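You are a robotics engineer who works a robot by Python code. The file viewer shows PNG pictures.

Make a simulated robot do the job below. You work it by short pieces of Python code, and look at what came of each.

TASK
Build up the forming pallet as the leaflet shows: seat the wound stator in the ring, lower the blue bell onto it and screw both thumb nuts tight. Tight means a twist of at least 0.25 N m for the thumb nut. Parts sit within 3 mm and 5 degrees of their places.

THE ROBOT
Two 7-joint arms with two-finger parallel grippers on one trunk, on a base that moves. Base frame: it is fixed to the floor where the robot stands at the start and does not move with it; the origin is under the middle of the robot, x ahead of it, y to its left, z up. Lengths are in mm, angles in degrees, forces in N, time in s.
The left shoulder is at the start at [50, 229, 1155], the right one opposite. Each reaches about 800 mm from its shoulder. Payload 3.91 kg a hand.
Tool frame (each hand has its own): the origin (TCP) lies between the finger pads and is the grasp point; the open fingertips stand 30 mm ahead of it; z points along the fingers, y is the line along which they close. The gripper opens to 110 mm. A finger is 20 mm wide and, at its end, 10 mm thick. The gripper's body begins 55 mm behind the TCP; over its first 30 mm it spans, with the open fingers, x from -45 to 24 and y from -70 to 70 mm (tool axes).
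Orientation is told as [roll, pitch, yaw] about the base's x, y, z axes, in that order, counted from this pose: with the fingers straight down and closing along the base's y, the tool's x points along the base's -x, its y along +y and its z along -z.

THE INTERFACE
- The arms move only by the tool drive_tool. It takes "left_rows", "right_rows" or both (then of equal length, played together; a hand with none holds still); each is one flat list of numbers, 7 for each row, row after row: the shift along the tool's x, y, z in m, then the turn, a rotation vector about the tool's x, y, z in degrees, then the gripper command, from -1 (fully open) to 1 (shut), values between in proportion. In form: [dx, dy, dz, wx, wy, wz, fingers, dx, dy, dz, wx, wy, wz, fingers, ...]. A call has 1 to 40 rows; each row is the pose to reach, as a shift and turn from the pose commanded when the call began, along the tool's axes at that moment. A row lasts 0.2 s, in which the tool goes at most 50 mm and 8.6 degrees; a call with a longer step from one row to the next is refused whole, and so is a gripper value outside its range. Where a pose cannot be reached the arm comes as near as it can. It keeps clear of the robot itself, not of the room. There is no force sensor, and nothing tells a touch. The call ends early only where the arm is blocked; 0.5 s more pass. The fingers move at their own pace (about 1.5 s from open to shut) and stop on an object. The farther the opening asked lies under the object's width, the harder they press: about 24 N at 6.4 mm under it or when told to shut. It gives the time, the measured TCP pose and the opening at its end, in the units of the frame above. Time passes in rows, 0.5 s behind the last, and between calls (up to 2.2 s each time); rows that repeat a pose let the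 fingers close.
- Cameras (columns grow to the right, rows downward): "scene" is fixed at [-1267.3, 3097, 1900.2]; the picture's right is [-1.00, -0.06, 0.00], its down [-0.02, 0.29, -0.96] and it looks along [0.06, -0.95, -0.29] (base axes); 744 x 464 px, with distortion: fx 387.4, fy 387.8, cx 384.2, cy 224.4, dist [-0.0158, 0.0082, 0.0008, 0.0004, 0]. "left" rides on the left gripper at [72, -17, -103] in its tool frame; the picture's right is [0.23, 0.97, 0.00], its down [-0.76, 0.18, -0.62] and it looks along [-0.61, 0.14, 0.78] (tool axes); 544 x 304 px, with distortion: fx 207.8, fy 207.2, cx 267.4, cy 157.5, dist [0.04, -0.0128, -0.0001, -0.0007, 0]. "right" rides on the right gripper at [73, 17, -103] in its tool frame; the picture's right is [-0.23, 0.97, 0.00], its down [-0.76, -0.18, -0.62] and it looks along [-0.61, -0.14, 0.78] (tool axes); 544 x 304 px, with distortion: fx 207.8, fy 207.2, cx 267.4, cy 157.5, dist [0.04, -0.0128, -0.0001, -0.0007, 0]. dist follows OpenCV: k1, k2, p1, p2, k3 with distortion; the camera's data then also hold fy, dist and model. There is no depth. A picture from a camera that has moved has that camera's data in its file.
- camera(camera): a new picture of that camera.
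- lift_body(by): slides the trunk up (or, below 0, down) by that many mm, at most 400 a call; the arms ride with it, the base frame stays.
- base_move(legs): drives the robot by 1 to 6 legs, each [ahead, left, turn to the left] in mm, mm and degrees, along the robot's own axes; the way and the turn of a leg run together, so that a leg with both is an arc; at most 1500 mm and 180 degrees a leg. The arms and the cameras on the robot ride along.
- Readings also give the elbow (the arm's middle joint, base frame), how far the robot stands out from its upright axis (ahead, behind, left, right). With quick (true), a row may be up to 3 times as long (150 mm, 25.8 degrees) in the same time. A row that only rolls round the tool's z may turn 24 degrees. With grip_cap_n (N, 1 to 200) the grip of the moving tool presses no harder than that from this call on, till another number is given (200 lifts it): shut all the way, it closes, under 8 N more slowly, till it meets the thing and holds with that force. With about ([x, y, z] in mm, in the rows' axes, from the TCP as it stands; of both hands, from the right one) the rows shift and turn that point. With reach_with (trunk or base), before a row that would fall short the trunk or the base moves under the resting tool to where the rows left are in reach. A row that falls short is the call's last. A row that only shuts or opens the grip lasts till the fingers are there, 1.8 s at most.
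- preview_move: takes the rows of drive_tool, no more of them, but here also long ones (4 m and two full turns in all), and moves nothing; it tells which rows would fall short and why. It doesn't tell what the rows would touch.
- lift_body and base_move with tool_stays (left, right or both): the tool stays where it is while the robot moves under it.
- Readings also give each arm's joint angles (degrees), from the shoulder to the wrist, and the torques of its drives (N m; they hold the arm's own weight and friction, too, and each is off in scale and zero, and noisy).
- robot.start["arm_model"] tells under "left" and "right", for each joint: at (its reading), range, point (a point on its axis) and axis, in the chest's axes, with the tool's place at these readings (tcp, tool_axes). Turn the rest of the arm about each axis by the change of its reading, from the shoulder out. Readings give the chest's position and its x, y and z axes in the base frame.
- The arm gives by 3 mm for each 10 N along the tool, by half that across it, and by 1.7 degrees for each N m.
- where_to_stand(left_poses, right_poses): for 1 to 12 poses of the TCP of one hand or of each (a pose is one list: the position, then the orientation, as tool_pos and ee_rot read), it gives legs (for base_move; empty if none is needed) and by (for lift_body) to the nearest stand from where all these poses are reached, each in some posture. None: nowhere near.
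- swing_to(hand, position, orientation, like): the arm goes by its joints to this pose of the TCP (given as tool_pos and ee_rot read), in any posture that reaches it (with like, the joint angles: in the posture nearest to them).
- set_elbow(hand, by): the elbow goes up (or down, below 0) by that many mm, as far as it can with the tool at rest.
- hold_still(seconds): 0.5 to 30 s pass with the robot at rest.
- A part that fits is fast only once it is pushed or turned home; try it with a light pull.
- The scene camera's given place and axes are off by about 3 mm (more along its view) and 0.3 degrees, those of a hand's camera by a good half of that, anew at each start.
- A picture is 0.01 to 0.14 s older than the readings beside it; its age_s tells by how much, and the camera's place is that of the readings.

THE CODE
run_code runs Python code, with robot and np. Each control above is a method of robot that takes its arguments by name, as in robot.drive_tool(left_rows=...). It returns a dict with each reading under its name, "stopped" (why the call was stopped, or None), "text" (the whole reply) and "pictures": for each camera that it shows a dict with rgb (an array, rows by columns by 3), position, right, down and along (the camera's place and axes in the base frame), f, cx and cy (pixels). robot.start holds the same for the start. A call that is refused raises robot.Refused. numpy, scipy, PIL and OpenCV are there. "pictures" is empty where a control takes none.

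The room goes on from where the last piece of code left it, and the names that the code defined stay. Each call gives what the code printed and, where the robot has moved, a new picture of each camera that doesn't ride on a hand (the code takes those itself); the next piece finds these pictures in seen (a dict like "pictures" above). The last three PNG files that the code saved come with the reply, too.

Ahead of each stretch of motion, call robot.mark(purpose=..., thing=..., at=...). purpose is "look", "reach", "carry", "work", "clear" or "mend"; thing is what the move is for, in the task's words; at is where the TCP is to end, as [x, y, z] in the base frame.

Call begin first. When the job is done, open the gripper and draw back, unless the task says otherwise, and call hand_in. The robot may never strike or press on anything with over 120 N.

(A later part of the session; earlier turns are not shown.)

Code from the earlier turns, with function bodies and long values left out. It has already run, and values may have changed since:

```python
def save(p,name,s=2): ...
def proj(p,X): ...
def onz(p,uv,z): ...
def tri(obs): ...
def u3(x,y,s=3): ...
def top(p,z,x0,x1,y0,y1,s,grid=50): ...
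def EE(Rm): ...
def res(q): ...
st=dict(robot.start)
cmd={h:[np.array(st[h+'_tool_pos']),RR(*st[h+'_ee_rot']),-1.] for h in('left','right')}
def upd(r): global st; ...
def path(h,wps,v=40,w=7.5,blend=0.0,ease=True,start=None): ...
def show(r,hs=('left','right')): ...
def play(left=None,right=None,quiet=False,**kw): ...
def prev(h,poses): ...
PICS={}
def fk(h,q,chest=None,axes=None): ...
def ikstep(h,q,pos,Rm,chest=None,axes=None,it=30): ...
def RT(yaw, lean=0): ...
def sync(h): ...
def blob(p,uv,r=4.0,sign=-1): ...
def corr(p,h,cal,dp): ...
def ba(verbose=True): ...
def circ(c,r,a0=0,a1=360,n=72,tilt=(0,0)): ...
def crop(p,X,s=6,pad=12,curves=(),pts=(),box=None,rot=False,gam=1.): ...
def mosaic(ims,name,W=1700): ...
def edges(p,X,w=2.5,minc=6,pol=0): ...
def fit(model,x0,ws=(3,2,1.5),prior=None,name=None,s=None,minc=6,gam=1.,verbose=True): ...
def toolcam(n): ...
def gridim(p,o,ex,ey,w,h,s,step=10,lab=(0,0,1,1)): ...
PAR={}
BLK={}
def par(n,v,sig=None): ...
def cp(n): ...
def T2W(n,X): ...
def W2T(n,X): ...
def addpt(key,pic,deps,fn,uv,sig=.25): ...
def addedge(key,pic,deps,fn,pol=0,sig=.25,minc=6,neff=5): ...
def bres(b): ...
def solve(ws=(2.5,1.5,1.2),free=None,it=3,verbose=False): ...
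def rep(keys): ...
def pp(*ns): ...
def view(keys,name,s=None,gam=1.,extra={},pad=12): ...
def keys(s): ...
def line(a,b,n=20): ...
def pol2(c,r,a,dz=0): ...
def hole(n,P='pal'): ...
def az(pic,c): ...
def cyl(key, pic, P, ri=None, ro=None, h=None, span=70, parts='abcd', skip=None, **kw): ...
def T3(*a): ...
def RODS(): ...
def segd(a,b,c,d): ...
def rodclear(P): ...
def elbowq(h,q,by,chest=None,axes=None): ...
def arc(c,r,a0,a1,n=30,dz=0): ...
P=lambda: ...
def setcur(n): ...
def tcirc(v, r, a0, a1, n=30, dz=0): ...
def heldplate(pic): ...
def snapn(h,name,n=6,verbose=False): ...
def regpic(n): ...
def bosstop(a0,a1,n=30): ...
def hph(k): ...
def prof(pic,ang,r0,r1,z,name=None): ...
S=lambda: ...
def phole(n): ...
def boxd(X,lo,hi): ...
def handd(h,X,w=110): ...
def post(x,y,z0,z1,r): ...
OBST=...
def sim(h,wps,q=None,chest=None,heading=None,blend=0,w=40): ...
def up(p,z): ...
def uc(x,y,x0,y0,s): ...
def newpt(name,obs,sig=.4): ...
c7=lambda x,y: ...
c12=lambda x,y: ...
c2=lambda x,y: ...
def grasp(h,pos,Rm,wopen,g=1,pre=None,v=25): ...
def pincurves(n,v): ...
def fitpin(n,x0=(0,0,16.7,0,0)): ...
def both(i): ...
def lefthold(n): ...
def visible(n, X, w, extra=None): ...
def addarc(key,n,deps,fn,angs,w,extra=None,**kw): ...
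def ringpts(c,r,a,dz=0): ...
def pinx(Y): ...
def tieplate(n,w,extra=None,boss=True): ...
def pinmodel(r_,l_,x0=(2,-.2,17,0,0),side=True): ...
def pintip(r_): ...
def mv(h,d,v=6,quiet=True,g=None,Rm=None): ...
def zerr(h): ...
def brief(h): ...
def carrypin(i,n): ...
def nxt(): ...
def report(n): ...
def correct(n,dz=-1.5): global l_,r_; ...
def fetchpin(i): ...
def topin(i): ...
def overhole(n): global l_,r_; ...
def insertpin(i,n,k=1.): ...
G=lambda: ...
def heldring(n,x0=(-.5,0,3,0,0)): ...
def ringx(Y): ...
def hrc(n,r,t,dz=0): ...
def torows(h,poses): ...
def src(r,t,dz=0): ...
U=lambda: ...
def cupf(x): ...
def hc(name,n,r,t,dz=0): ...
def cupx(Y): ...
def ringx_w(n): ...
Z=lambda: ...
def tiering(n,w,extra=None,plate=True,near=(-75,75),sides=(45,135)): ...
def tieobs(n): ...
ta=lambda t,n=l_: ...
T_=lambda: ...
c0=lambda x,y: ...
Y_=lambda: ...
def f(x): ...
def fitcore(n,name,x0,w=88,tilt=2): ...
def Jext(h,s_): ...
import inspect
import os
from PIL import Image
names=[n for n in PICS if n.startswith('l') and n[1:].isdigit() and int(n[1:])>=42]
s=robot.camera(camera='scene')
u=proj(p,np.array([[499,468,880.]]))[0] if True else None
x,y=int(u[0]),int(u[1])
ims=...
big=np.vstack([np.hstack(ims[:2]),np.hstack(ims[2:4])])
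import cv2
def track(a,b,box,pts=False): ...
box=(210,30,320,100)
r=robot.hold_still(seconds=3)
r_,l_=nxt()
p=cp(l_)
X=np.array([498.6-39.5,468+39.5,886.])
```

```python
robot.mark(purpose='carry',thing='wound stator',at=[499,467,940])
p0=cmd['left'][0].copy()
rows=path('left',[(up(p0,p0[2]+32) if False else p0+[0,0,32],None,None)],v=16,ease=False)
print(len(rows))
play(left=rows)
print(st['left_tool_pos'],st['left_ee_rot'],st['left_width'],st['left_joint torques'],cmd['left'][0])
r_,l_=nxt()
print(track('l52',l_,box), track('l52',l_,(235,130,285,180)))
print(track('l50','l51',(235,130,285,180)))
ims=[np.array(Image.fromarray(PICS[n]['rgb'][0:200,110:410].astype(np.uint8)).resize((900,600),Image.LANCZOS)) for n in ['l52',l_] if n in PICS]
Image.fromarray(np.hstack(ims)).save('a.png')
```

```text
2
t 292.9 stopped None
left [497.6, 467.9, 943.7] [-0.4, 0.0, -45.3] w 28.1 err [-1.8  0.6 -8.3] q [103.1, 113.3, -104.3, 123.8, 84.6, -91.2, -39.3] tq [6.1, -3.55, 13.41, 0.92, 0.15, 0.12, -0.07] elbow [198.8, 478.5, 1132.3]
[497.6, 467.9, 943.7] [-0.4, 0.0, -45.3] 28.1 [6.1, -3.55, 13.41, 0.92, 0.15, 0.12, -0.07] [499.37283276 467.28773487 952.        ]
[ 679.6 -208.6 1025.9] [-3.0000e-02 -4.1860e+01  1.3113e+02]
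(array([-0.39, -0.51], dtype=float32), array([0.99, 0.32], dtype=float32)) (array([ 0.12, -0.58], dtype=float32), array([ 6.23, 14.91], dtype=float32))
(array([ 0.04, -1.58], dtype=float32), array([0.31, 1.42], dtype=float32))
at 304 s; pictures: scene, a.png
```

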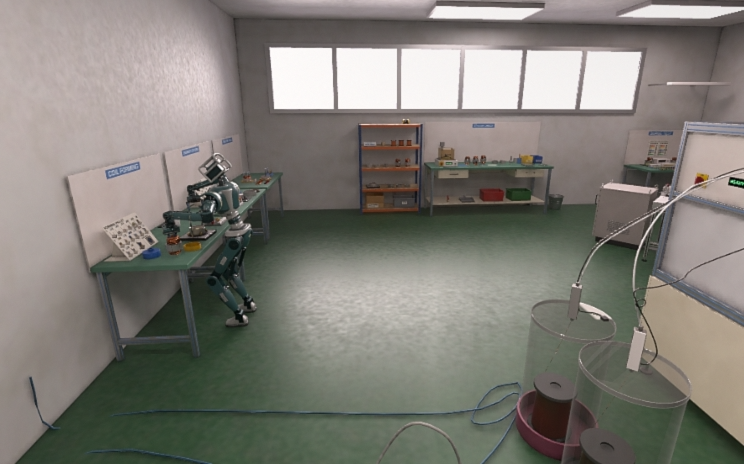

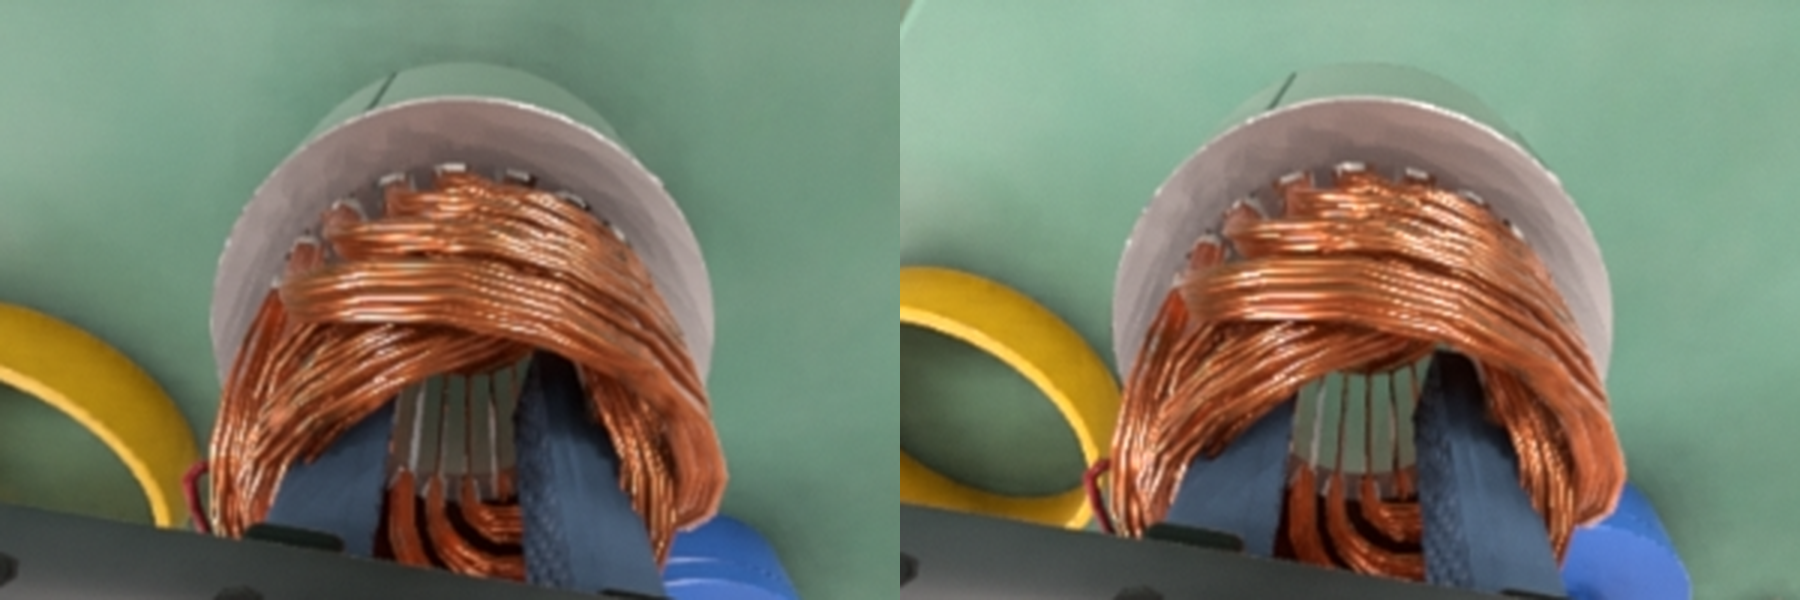

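```python
print(type(rows),rows[0])
from scipy.interpolate import CubicSpline, PchipInterpolator
def smooth(h,pts,yaws,N,g=None,lean=0):
    P=np.array([cmd[h][0]]+[np.array(p,float) for p in pts])
    d=np.r_[0,np.cumsum(np.linalg.norm(np.diff(P,axis=0),axis=1))]
    cs=CubicSpline(d,P,bc_type='natural'); zs=PchipInterpolator(d,P[:,2]); ys=PchipInterpolator(d,yaws)
    t=np.arange(1,N+1)/N; s_=(t-np.sin(2*np.pi*t)/(2*np.pi))*0.5+0.5*(3*t**2-2*t**3)
    out=[]
    for a in s_*d[-1]:
        q=cs(a); q[2]=zs(a)
        out.append((q,RT(float(ys(a)),lean),cmd[h][2] if g is None else g))
    return out
pts=[(590,350,985),(672,180,1008),(682,60,1016),(650,-10,1018),(591,-26,1018)]
yaws=[-45,-70,-105,-128,-144,-154]
R1=smooth('left',pts,yaws,40)
for q in R1[::3]: print(q[0].round(),EE(q[1]).round(), round(np.hypot(q[0][0]-582,q[0][1]-72)))
print(prev('left',R1))
print(robot.start['arm_model']['left'].keys() if hasattr(robot.start['arm_model']['left'],'keys') else robot.start['arm_model']['left'])
print(OBST)
```

```text
33852,   72.32441158,  860.83333333],
       [ 581.78733852,   72.32441158,  867.13888889],
       [ 581.78733852,   72.32441158,  873.44444444],
       [ 581.78733852,   72.32441158,  879.75      ],
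       [ 581.78733852,   72.32441158,  886.05555556],
       [ 581.78733852,   72.32441158,  892.36111111],
       [ 581.78733852,   72.32441158,  898.66666667],
       [ 581.78733852,   72.32441158,  904.97222222],
       [ 581.78733852,   72.32441158,  911.27777778],
       [ 581.78733852,   72.32441158,  917.58333333],
       [ 581.78733852,   72.32441158,  923.88888889],
       [ 581.78733852,   72.32441158,  930.19444444],
       [ 581.78733852,   72.32441158,  936.5       ],
       [ 581.78733852,   72.32441158,  942.80555556],
       [ 581.78733852,   72.32441158,  949.11111111],
       [ 581.78733852,   72.32441158,  955.41666667],
       [ 581.78733852,   72.32441158,  961.72222222],
       [ 581.78733852,   72.32441158,  968.02777778],
       [ 581.78733852,   72.32441158,  974.33333333],
       [ 581.78733852,   72.32441158,  980.63888889],
       [ 581.78733852,   72.32441158,  986.94444444],
       [ 581.78733852,   72.32441158,  993.25      ],
       [ 581.78733852,   72.32441158,  999.55555556],
       [ 581.78733852,   72.32441158, 1005.86111111],
       [ 581.78733852,   72.32441158, 1012.16666667],
       [ 581.78733852,   72.32441158, 1018.47222222],
       [ 581.78733852,   72.32441158, 1024.77777778],
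       [ 581.78733852,   72.32441158, 1031.08333333],
       [ 581.78733852,   72.32441158, 1037.38888889],
       [ 581.78733852,   72.32441158, 1043.69444444],
       [ 581.78733852,   72.32441158, 1050.        ]]), 5), 'rodR': (array([[ 598.60709155, -124.95989065,  823.        ],
       [ 598.60709155, -124.95989065,  829.30555556],
       [ 598.60709155, -124.95989065,  835.61111111],
       [ 598.60709155, -124.95989065,  841.91666667],
       [ 598.60709155, -124.95989065,  848.22222222],
       [ 598.60709155, -124.95989065,  854.52777778],
       [ 598.60709155, -124.95989065,  860.83333333],
       [ 598.60709155, -124.95989065,  867.13888889],
       [ 598.60709155, -124.95989065,  873.44444444],
       [ 598.60709155, -124.95989065,  879.75      ],
       [ 598.60709155, -124.95989065,  886.05555556],
       [ 598.60709155, -124.95989065,  892.36111111],
       [ 598.60709155, -124.95989065,  898.66666667],
       [ 598.60709155, -124.95989065,  904.97222222],
       [ 598.60709155, -124.95989065,  911.27777778],
       [ 598.60709155, -124.95989065,  917.58333333],
       [ 598.60709155, -124.95989065,  923.88888889],
       [ 598.60709155, -124.95989065,  930.19444444],
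       [ 598.60709155, -124.95989065,  936.5       ],
       [ 598.60709155, -124.95989065,  942.80555556],
       [ 598.60709155, -124.95989065,  949.11111111],
       [ 598.60709155, -124.95989065,  955.41666667],
       [ 598.60709155, -124.95989065,  961.72222222],
       [ 598.60709155, -124.95989065,  968.02777778],
       [ 598.60709155, -124.95989065,  974.33333333],
       [ 598.60709155, -124.95989065,  980.63888889],
       [ 598.60709155, -124.95989065,  986.94444444],
       [ 598.60709155, -124.95989065,  993.25      ],
       [ 598.60709155, -124.95989065,  999.55555556],
       [ 598.60709155, -124.95989065, 1005.86111111],
       [ 598.60709155, -124.95989065, 1012.16666667],
       [ 598.60709155, -124.95989065, 1018.47222222],
       [ 598.60709155, -124.95989065, 1024.77777778],
       [ 598.60709155, -124.95989065, 1031.08333333],
       [ 598.60709155, -124.95989065, 1037.38888889],
       [ 598.60709155, -124.95989065, 1043.69444444],
       [ 598.60709155, -124.95989065, 1050.        ]]), 5), 'slv1': (array([[ 693.        , -359.        ,  810.        ],
       [ 693.        , -359.        ,  816.34782609],
       [ 693.        , -359.        ,  822.69565217],
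       [ 693.        , -359.        ,  829.04347826],
       [ 693.        , -359.        ,  835.39130435],
       [ 693.        , -359.        ,  841.73913043],
       [ 693.        , -359.        ,  848.08695652],
       [ 693.        , -359.        ,  854.43478261],
       [ 693.        , -359.        ,  860.7826087 ],
       [ 693.        , -359.        ,  867.13043478],
       [ 693.        , -359.        ,  873.47826087],
       [ 693.        , -359.        ,  879.82608696],
       [ 693.        , -359.        ,  886.17391304],
       [ 693.        , -359.        ,  892.52173913],
       [ 693.        , -359.        ,  898.86956522],
       [ 693.        , -359.        ,  905.2173913 ],
       [ 693.        , -359.        ,  911.56521739],
       [ 693.        , -359.        ,  917.91304348],
       [ 693.        , -359.        ,  924.26086957],
       [ 693.        , -359.        ,  930.60869565],
       [ 693.        , -359.        ,  936.95652174],
       [ 693.        , -359.        ,  943.30434783],
       [ 693.        , -359.        ,  949.65217391],
       [ 693.        , -359.        ,  956.        ]]), 10), 'slv2': (array([[ 716.        , -399.        ,  810.        ],
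       [ 716.        , -399.        ,  816.34782609],
       [ 716.        , -399.        ,  822.69565217],
       [ 716.        , -399.        ,  829.04347826],
       [ 716.        , -399.        ,  835.39130435],
       [ 716.        , -399.        ,  841.73913043],
       [ 716.        , -399.        ,  848.08695652],
       [ 716.        , -399.        ,  854.43478261],
       [ 716.        , -399.        ,  860.7826087 ],
       [ 716.        , -399.        ,  867.13043478],
       [ 716.        , -399.        ,  873.47826087],
       [ 716.        , -399.        ,  879.82608696],
       [ 716.        , -399.        ,  886.17391304],
       [ 716.        , -399.        ,  892.52173913],
       [ 716.        , -399.        ,  898.86956522],
       [ 716.        , -399.        ,  905.2173913 ],
       [ 716.        , -399.        ,  911.56521739],
       [ 716.        , -399.        ,  917.91304348],
       [ 716.        , -399.        ,  924.26086957],
       [ 716.        , -399.        ,  930.60869565],
       [ 716.        , -399.        ,  936.95652174],
       [ 716.        , -399.        ,  943.30434783],
       [ 716.        , -399.        ,  949.65217391],
       [ 716.        , -399.        ,  956.        ]]), 10), 'mand': (array([[ 940.  , -278.  ,  800.  ],
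       [ 940.  , -278.  ,  806.25],
       [ 940.  , -278.  ,  812.5 ],
       [ 940.  , -278.  ,  818.75],
       [ 940.  , -278.  ,  825.  ],
       [ 940.  , -278.  ,  831.25],
       [ 940.  , -278.  ,  837.5 ],
       [ 940.  , -278.  ,  843.75],
       [ 940.  , -278.  ,  850.  ],
       [ 940.  , -278.  ,  856.25],
       [ 940.  , -278.  ,  862.5 ],
       [ 940.  , -278.  ,  868.75],
       [ 940.  , -278.  ,  875.  ],
       [ 940.  , -278.  ,  881.25],
       [ 940.  , -278.  ,  887.5 ],
       [ 940.  , -278.  ,  893.75],
       [ 940.  , -278.  ,  900.  ],
       [ 940.  , -278.  ,  906.25],
       [ 940.  , -278.  ,  912.5 ],
       [ 940.  , -278.  ,  918.75],
       [ 940.  , -278.  ,  925.  ],
       [ 940.  , -278.  ,  931.25],
       [ 940.  , -278.  ,  937.5 ],
       [ 940.  , -278.  ,  943.75],
       [ 940.  , -278.  ,  950.  ]]), 28), 'stator': (array([[495.        , 445.        , 800.        ],
       [495.        , 445.        , 806.42857143],
       [495.        , 445.        , 812.85714286],
       [495.        , 445.        , 819.28571429],
       [495.        , 445.        , 825.71428571],
       [495.        , 445.        , 832.14285714],
       [495.        , 445.        , 838.57142857],
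       [495.        , 445.        , 845.        ],
       [495.        , 445.        , 851.42857143],
       [495.        , 445.        , 857.85714286],
       [495.        , 445.        , 864.28571429],
       [495.        , 445.        , 870.71428571],
       [495.        , 445.        , 877.14285714],
       [495.        , 445.        , 883.57142857],
       [495.        , 445.        , 890.        ]]), 60)}
at 306 s; pictures: scene
```

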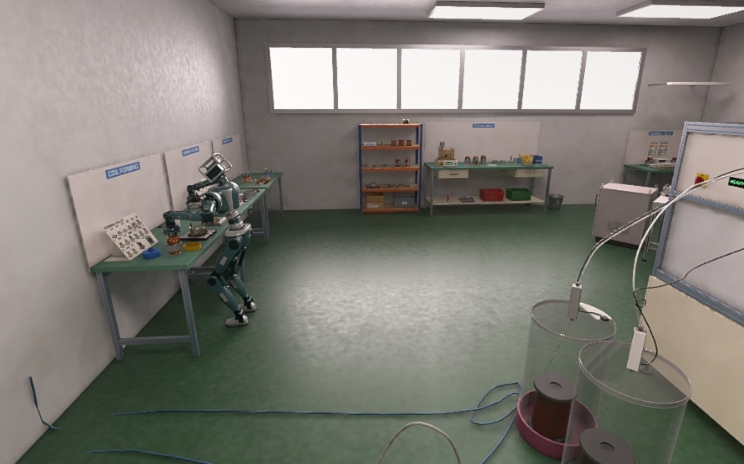

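```python
print(type(rows),rows[0])
for q in R1[::3]: print(q[0].round(),np.round(EE(q[1])), round(np.hypot(q[0][0]-582,q[0][1]-72)))
OBST.pop('stator',None)
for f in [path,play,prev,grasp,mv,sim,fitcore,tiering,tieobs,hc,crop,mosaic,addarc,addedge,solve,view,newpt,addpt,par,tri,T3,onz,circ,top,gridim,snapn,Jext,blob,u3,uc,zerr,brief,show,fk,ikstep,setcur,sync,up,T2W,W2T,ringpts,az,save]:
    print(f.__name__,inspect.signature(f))
r=prev('left',R1); print(r)
print([ (j['range']) for j in robot.start['arm_model']['left']['joints']] if 'joints' in robot.start['arm_model']['left'] else list(robot.start['arm_model']['left'].keys()))
```

```text
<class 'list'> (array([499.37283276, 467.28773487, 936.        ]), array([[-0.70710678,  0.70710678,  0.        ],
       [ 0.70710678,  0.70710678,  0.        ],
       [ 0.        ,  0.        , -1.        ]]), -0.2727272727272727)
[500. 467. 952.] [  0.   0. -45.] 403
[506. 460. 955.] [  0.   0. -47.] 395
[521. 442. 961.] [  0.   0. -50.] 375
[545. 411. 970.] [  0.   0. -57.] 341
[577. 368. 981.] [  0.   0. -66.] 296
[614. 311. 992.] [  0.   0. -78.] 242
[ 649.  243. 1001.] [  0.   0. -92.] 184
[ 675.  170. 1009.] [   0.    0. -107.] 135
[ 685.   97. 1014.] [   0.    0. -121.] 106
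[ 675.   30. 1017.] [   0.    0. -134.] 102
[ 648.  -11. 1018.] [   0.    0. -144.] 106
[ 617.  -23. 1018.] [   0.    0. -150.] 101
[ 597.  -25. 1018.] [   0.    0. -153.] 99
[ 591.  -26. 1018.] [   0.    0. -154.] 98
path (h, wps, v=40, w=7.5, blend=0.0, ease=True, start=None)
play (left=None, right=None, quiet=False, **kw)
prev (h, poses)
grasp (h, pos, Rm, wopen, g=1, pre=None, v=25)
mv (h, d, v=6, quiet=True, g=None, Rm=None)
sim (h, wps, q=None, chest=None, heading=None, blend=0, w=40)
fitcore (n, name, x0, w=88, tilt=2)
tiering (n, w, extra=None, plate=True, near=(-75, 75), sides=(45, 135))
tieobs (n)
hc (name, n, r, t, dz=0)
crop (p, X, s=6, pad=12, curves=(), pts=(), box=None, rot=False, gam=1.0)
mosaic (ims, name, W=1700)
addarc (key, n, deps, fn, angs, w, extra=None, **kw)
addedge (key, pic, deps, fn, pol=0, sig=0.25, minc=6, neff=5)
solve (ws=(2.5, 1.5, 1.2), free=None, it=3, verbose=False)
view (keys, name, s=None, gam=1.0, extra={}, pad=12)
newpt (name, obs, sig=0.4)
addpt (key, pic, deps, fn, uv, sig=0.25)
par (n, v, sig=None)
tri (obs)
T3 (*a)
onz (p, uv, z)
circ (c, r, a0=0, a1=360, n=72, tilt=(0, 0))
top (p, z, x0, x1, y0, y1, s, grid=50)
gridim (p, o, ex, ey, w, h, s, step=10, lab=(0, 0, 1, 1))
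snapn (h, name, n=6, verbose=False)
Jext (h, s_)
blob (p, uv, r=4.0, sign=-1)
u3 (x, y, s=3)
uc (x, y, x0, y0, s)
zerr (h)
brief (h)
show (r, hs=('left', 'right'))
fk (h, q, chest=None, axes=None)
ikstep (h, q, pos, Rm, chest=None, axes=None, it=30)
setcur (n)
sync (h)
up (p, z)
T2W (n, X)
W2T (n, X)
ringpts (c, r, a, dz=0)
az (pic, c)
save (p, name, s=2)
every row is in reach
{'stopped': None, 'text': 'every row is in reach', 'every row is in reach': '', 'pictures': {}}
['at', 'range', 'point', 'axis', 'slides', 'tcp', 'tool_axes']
at 309 s; pictures: scene
```

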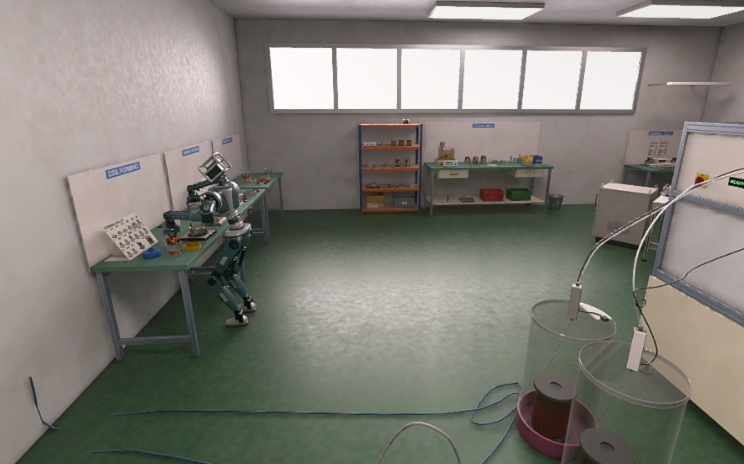

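```python
print(robot.start['arm_model']['left']['range'])
w_=[(q[0]-[0,0,9],q[1],None) for q in R1[9::5]]+[(np.array([591,-26,948.]),RT(-154,0),None)]
res=sim('left',w_)
print(type(res))
```

```text
[[-66.0, 170.0], [-23.0, 147.0], [-147.0, 147.0], [2.0, 144.0], [-164.0, 164.0], [-115.0, 115.0], [-172.0, 172.0]]
[591. -26. 948.] [   0.    0. -154.] q [  97.   11. -100.  118.   92.  -79.  -53.] err 0 elbow [ 626.  267. 1194.] hand {'rodL': 6, 'rodR': 12} arm {'rodL': 59}
<class 'numpy.ndarray'>
at 309 s; pictures: none, as the robot has not moved
```

```python
q_=None
for w in w_:
    q_=sim('left',[w],q=q_)
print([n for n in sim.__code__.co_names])
for n in sim.__code__.co_names:
    if n in globals() and isinstance(globals()[n],np.ndarray):
        A=globals()[n]; print(n,A.shape,A.min(0),A.max(0))
```

```text
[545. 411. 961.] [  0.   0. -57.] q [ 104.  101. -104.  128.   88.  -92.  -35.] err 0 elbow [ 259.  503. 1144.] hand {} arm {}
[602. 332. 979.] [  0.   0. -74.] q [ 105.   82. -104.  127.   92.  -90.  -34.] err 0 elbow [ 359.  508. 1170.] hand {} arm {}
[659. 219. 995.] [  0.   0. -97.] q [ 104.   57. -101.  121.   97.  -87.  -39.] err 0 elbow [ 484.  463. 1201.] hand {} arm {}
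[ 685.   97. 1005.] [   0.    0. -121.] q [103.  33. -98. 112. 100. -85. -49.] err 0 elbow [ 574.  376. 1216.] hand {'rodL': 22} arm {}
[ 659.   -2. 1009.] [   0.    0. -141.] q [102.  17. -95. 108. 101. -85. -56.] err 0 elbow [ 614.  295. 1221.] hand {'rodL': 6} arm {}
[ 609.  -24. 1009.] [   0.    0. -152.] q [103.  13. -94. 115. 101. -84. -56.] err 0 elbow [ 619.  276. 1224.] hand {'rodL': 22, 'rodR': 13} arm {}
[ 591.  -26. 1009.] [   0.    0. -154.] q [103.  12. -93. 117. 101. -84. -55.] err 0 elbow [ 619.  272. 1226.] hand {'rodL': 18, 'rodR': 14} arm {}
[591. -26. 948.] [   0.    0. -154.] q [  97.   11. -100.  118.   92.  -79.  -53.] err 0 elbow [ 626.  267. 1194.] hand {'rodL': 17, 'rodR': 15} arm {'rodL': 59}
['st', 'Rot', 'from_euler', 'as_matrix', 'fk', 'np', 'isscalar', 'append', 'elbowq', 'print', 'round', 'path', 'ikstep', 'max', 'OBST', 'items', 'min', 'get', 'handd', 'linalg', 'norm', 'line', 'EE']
at 309 s; pictures: none, as the robot has not moved
```

```python
R1=smooth('left',[(600,350,985),(680,220,1008),(712,70,1018)],[-45,-72,-100,-130],28)
robot.mark(purpose='carry',thing='wound stator',at=[589,-26,947])
play(left=R1)
prevl=l_
r_,l_=nxt()
print(track(prevl,l_,box), track(prevl,l_,(235,130,285,180)))
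ims=[np.array(Image.fromarray(PICS[n]['rgb'].astype(np.uint8)).resize((952,532),Image.LANCZOS)) for n in [prevl,l_,r_]]
Image.fromarray(np.vstack([np.hstack(ims[:2]),np.hstack([ims[2],ims[2]*0])])).save('a.png')
```

```text
t 315.7 stopped None
left [709.1, 69.1, 1009.0] [0.0, -0.2, -130.1] w 28.1 err [-2.9 -0.9 -9. ] q [101.6, 27.4, -96.4, 103.9, 99.9, -86.5, -59.6] tq [20.89, 0.56, 14.72, -3.21, 0.0, -0.16, -0.07] elbow [589.7, 347.0, 1212.6]
[ 680.8 -208.9 1025.3] [ -0.18 -41.94 131.07]
(array([15.25,  1.76], dtype=float32), array([61.44, 23.38], dtype=float32)) (array([ 0.13, -2.16], dtype=float32), array([12.43, 17.01], dtype=float32))
at 327 s; pictures: scene, a.png
```

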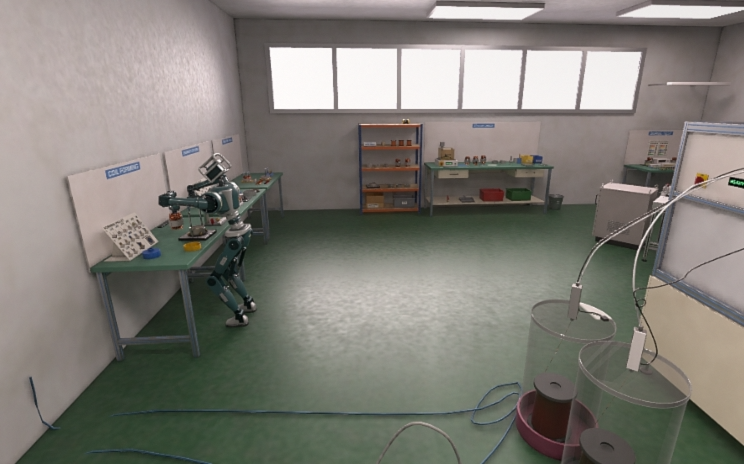

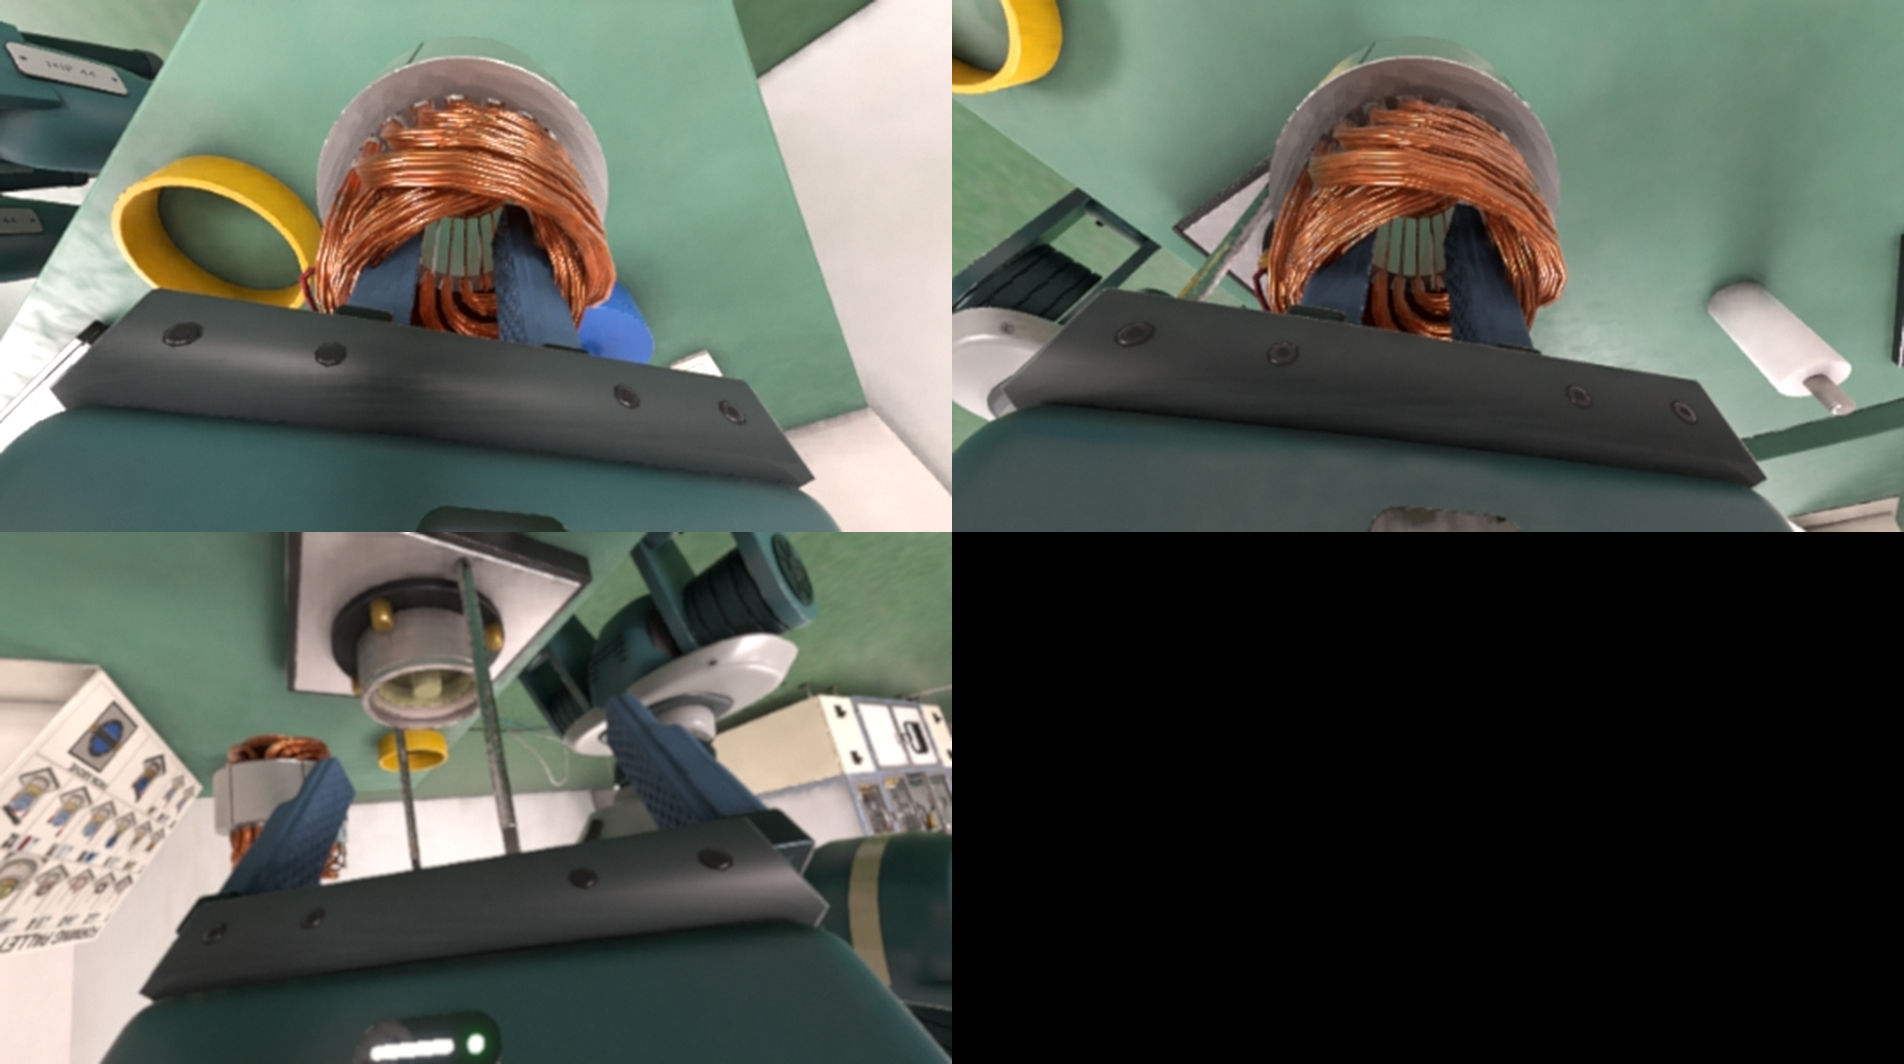

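```python
print([k for k in PAR][-12:])
for k in list(PAR)[-4:]: print(k,np.round(PAR[k],2) if not isinstance(PAR[k],dict) else PAR[k])
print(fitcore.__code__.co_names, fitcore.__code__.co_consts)
```

```text
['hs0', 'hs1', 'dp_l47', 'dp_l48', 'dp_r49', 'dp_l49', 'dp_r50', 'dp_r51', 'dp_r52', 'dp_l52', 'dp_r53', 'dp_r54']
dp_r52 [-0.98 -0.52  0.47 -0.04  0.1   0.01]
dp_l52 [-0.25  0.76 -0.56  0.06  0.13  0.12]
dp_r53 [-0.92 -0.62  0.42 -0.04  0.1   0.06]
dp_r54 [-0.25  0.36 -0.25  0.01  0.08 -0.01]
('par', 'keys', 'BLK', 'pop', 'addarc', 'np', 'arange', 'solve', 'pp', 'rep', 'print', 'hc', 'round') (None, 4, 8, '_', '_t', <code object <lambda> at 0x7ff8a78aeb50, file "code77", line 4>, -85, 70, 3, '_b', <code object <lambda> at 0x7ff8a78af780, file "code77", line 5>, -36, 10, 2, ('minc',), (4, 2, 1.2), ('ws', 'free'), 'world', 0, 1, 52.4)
at 327 s; pictures: none, as the robot has not moved
```

```python
print(PAR['hs0'],PAR['hs1'])
fitcore('l53','hs2',[0,0,25.5,0,0],w=28)
fitcore('l54','hs3',[0,0,27,0,0],w=28)
view([k for k in BLK if k.startswith('hs3')],'a.png',s=4)
```

```text
[-2.18374081e-01  1.70326966e-01  1.64376334e+01  6.44246372e-02
 -5.59869592e-03] [ 0.23390027  0.25114353 21.99363112  0.19415912  0.07373622]
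hs2 [ 0.35  0.16 24.53 -0.12  0.61] +- [0.09 0.13 0.52 0.47 0.16]
hs2_t1_l53 n47 0.03/0.26; hs2_b1_l53 n16 -0.02/0.22
world [497.4 468.8 918.3] [496.7 468.9 865.9]
hs3 [ 0.21  0.1  25.48 -0.47  0.69] +- [0.09 0.13 0.54 0.43 0.15]
hs3_t1_l54 n47 -0.03/0.22; hs3_b1_l54 n15 -0.03/0.11
world [711.   69.9 984.4] [711.6  70.1 932. ]
at 327 s; pictures: a.png
```

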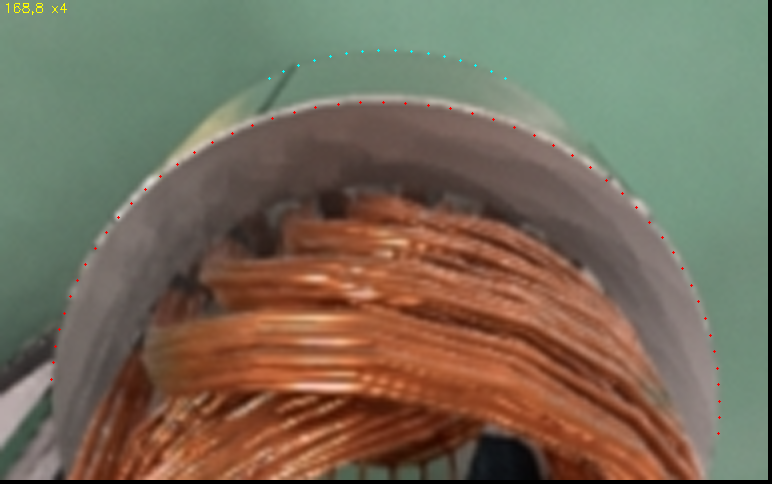

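```python
R2=smooth('left',[(690,0,1018),(645,-25,1018),(591,-26.1,1013)],[-130,-142,-151,-154],16)
print([round(np.hypot(q[0][0]-582,q[0][1]-72)) for q in R2])
play(left=R2)
r_,l_=nxt()
fitcore(l_,'hs4',PAR['hs3'].copy(),w=28)
ims=[np.array(Image.fromarray(PICS[n]['rgb'].astype(np.uint8)).resize((952,532),Image.LANCZOS)) for n in [l_,r_]]
Image.fromarray(np.hstack(ims)).save('a.png')
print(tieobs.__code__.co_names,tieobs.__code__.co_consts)
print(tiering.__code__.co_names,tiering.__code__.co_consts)
```

```text
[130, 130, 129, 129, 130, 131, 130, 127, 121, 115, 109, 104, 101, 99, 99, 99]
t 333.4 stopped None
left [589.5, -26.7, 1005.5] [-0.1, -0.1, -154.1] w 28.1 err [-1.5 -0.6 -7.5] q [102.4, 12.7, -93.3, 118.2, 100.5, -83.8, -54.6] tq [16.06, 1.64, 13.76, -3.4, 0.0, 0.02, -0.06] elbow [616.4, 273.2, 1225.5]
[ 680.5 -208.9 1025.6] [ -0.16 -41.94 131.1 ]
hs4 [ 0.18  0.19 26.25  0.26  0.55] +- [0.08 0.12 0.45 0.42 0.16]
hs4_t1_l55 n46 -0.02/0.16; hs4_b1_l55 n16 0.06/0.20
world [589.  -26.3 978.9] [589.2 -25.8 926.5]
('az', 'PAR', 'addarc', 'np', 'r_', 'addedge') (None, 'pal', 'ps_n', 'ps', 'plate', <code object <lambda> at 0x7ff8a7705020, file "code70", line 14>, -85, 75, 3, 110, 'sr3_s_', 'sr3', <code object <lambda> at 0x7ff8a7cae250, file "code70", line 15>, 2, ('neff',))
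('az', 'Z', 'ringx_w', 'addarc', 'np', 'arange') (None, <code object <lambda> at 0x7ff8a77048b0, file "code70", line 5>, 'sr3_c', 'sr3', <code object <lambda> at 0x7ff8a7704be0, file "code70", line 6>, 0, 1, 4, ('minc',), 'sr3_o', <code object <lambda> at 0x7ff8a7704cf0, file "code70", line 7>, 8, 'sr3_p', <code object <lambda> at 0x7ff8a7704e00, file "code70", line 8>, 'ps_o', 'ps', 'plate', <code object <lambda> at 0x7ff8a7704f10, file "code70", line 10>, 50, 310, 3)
at 344 s; pictures: scene, a.png
```

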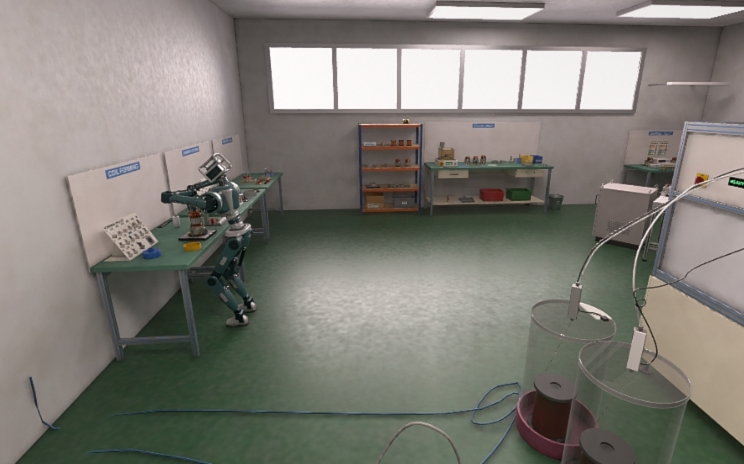

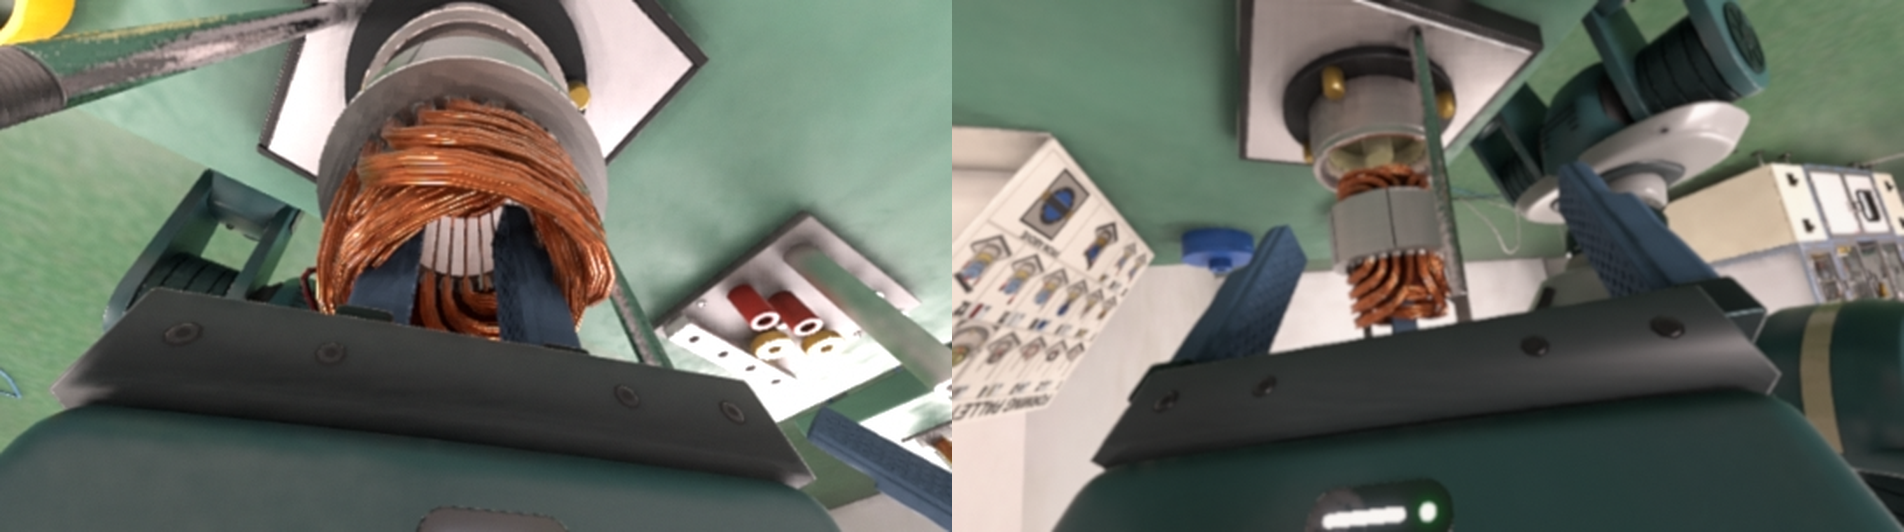

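```python
def corevsring(n,name):
    tiering(n,28,plate=False,near=(-45,45),sides=(45,60))
    solve(ws=(3,2,1.2),free=['dp_'+n],verbose=False)
    fitcore(n,name,PAR[name].copy(),w=28)
    print('dp',PAR['dp_'+n].round(2),'ring',np.round(Z()[0] if isinstance(Z(),tuple) else PAR['sr3'][:3],2))
print(PAR['sr3'], Z())
corevsring(l_,'hs4')
view([k for k in BLK if k.endswith(l_)],'a.png',s=5)
```

```text
[589.44196652 -25.76313786 883.23413083  63.51944503  57.43407278] [589.44196652 -25.76313786 883.23413083  63.51944503  57.43407278]
hs4 [ 0.18  0.19 26.23  0.3   0.54] +- [0.08 0.12 0.45 0.42 0.16]
hs4_t1_l55 n46 -0.01/0.15; hs4_b1_l55 n16 0.06/0.19
world [589.  -25.9 979.1] [589.3 -25.4 926.7]
dp [ 0.79 -0.16  0.57 -0.01  0.04 -0.01] ring [589.44 -25.76 883.23]
at 344 s; pictures: a.png
```

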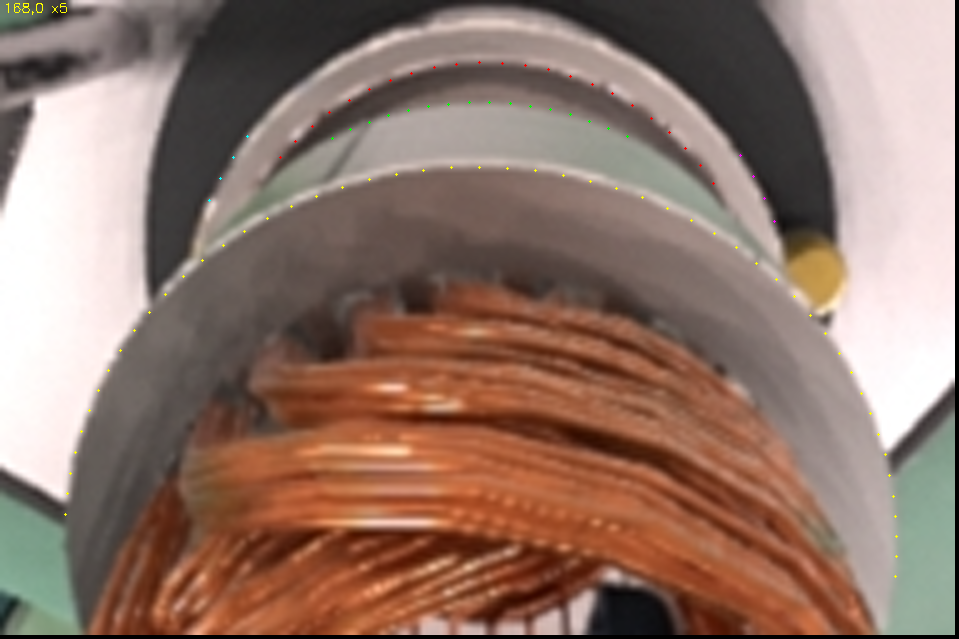

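```python
def vmove(h,d,N,g=None):
    p0=cmd[h][0].copy();R0=cmd[h][1];t=np.arange(1,N+1)/N;s_=3*t**2-2*t**3
    return [(p0+np.array(d,float)*a,R0,cmd[h][2] if g is None else g) for a in s_]
play(left=vmove('left',[0,-0.3,-39],10))
r_,l_=nxt()
par('hs5',PAR['hs4'].copy())
corevsring(l_,'hs5')
view([k for k in BLK if k.endswith(l_)],'a.png',s=5)
mosaic([crop(cp(r_),np.array([[589,-26,830],[589,-26,1010],[520,-80,900],[660,30,900.]]),s=6,rot=True)],'b.png')
```

```text
t 349.1 stopped None
left [588.5, -26.3, 973.3] [0.4, -0.9, -154.3] w 28.1 err [-2.5  0.1 -0.7] q [98.8, 12.6, -96.4, 118.4, 96.0, -81.2, -54.6] tq [12.38, -0.59, 8.74, -1.76, -0.53, 0.54, 0.06] elbow [621.5, 270.7, 1205.3]
[ 679.9 -209.4 1026.4] [ -0.18 -41.86 131.16]
hs5 [-0.07  0.23 26.46  0.2   0.25] +- [0.08 0.12 0.45 0.4  0.15]
hs5_t1_l56 n45 0.03/0.15; hs5_b1_l56 n16 -0.04/0.07
world [588.7 -27.1 947.2] [588.2 -27.5 894.8]
dp [-0.4  -0.34  0.32  0.03  0.02 -0.11] ring [589.44 -25.76 883.23]
at 360 s; pictures: scene, a.png, b.png
```

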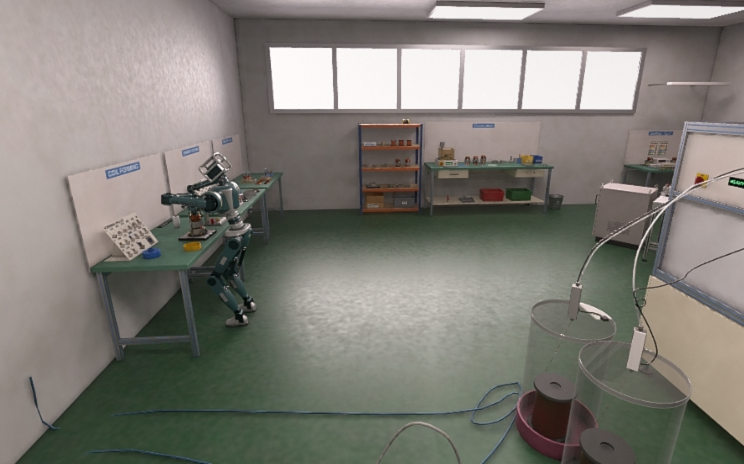

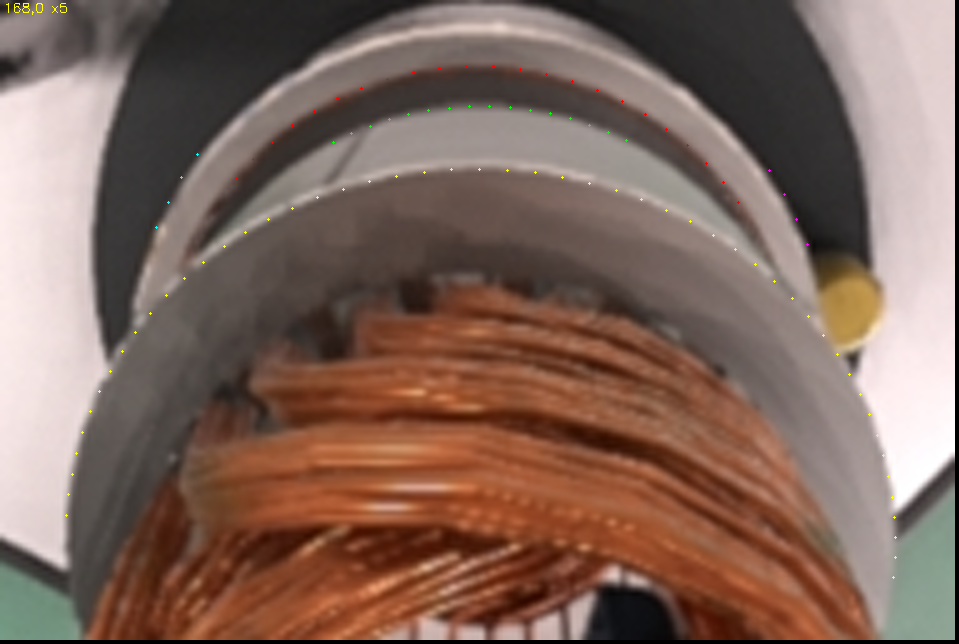

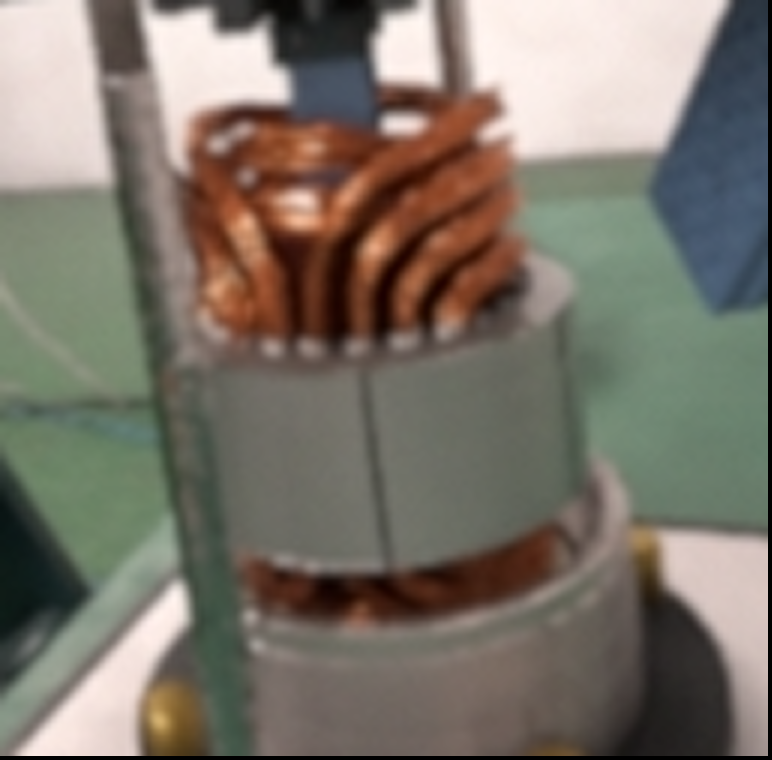

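```python
print([k for k in PAR if not k.startswith('dp_')])
for k in PAR:
    if 'cup' in k or k.startswith('cu') or k.startswith('hc'): print(k,np.round(PAR[k],2))
ims=[]
for n in ['l41','l42','r42','r50']:
    p=cp(n); ims.append(crop(p,circ(np.array([589.4,-25.8,883]),66),s=6,curves=[circ(np.array([589.4,-25.8,864]),45),circ(np.array([589.4,-25.8,883.2]),57.4)]))
mosaic(ims,'a.png')
```

```text
['left', 'right', 'pal', 'nut1', 'nut2', 'red1', 'red2', 'cNL', 'cNR', 'rodLt', 'cFR', 'cFL', 'scr', 'fing', 'body', 'plate', 'sring', 'plyaw', 'hp', 'boss', 'hpyaw', 'ps', 'phr', 'pin1', 'pin2', 'pin3', 'pin4', 'rk1', 'rk2', 'rk3', 'try1', 'try2', 'hpin', 'pinl', 'hr', 'cup', 'sr2', 'hcup', 'sr3', 'stt', 'yr', 'hs0', 'hs1', 'hs2', 'hs3', 'hs4', 'hs5']
cup [624.38 205.46 824.7   49.46  13.9  831.41 800.48]
hcup [-0.12  0.27 16.03  0.31 -0.31 49.74]
at 360 s; pictures: none, as the robot has not moved
```

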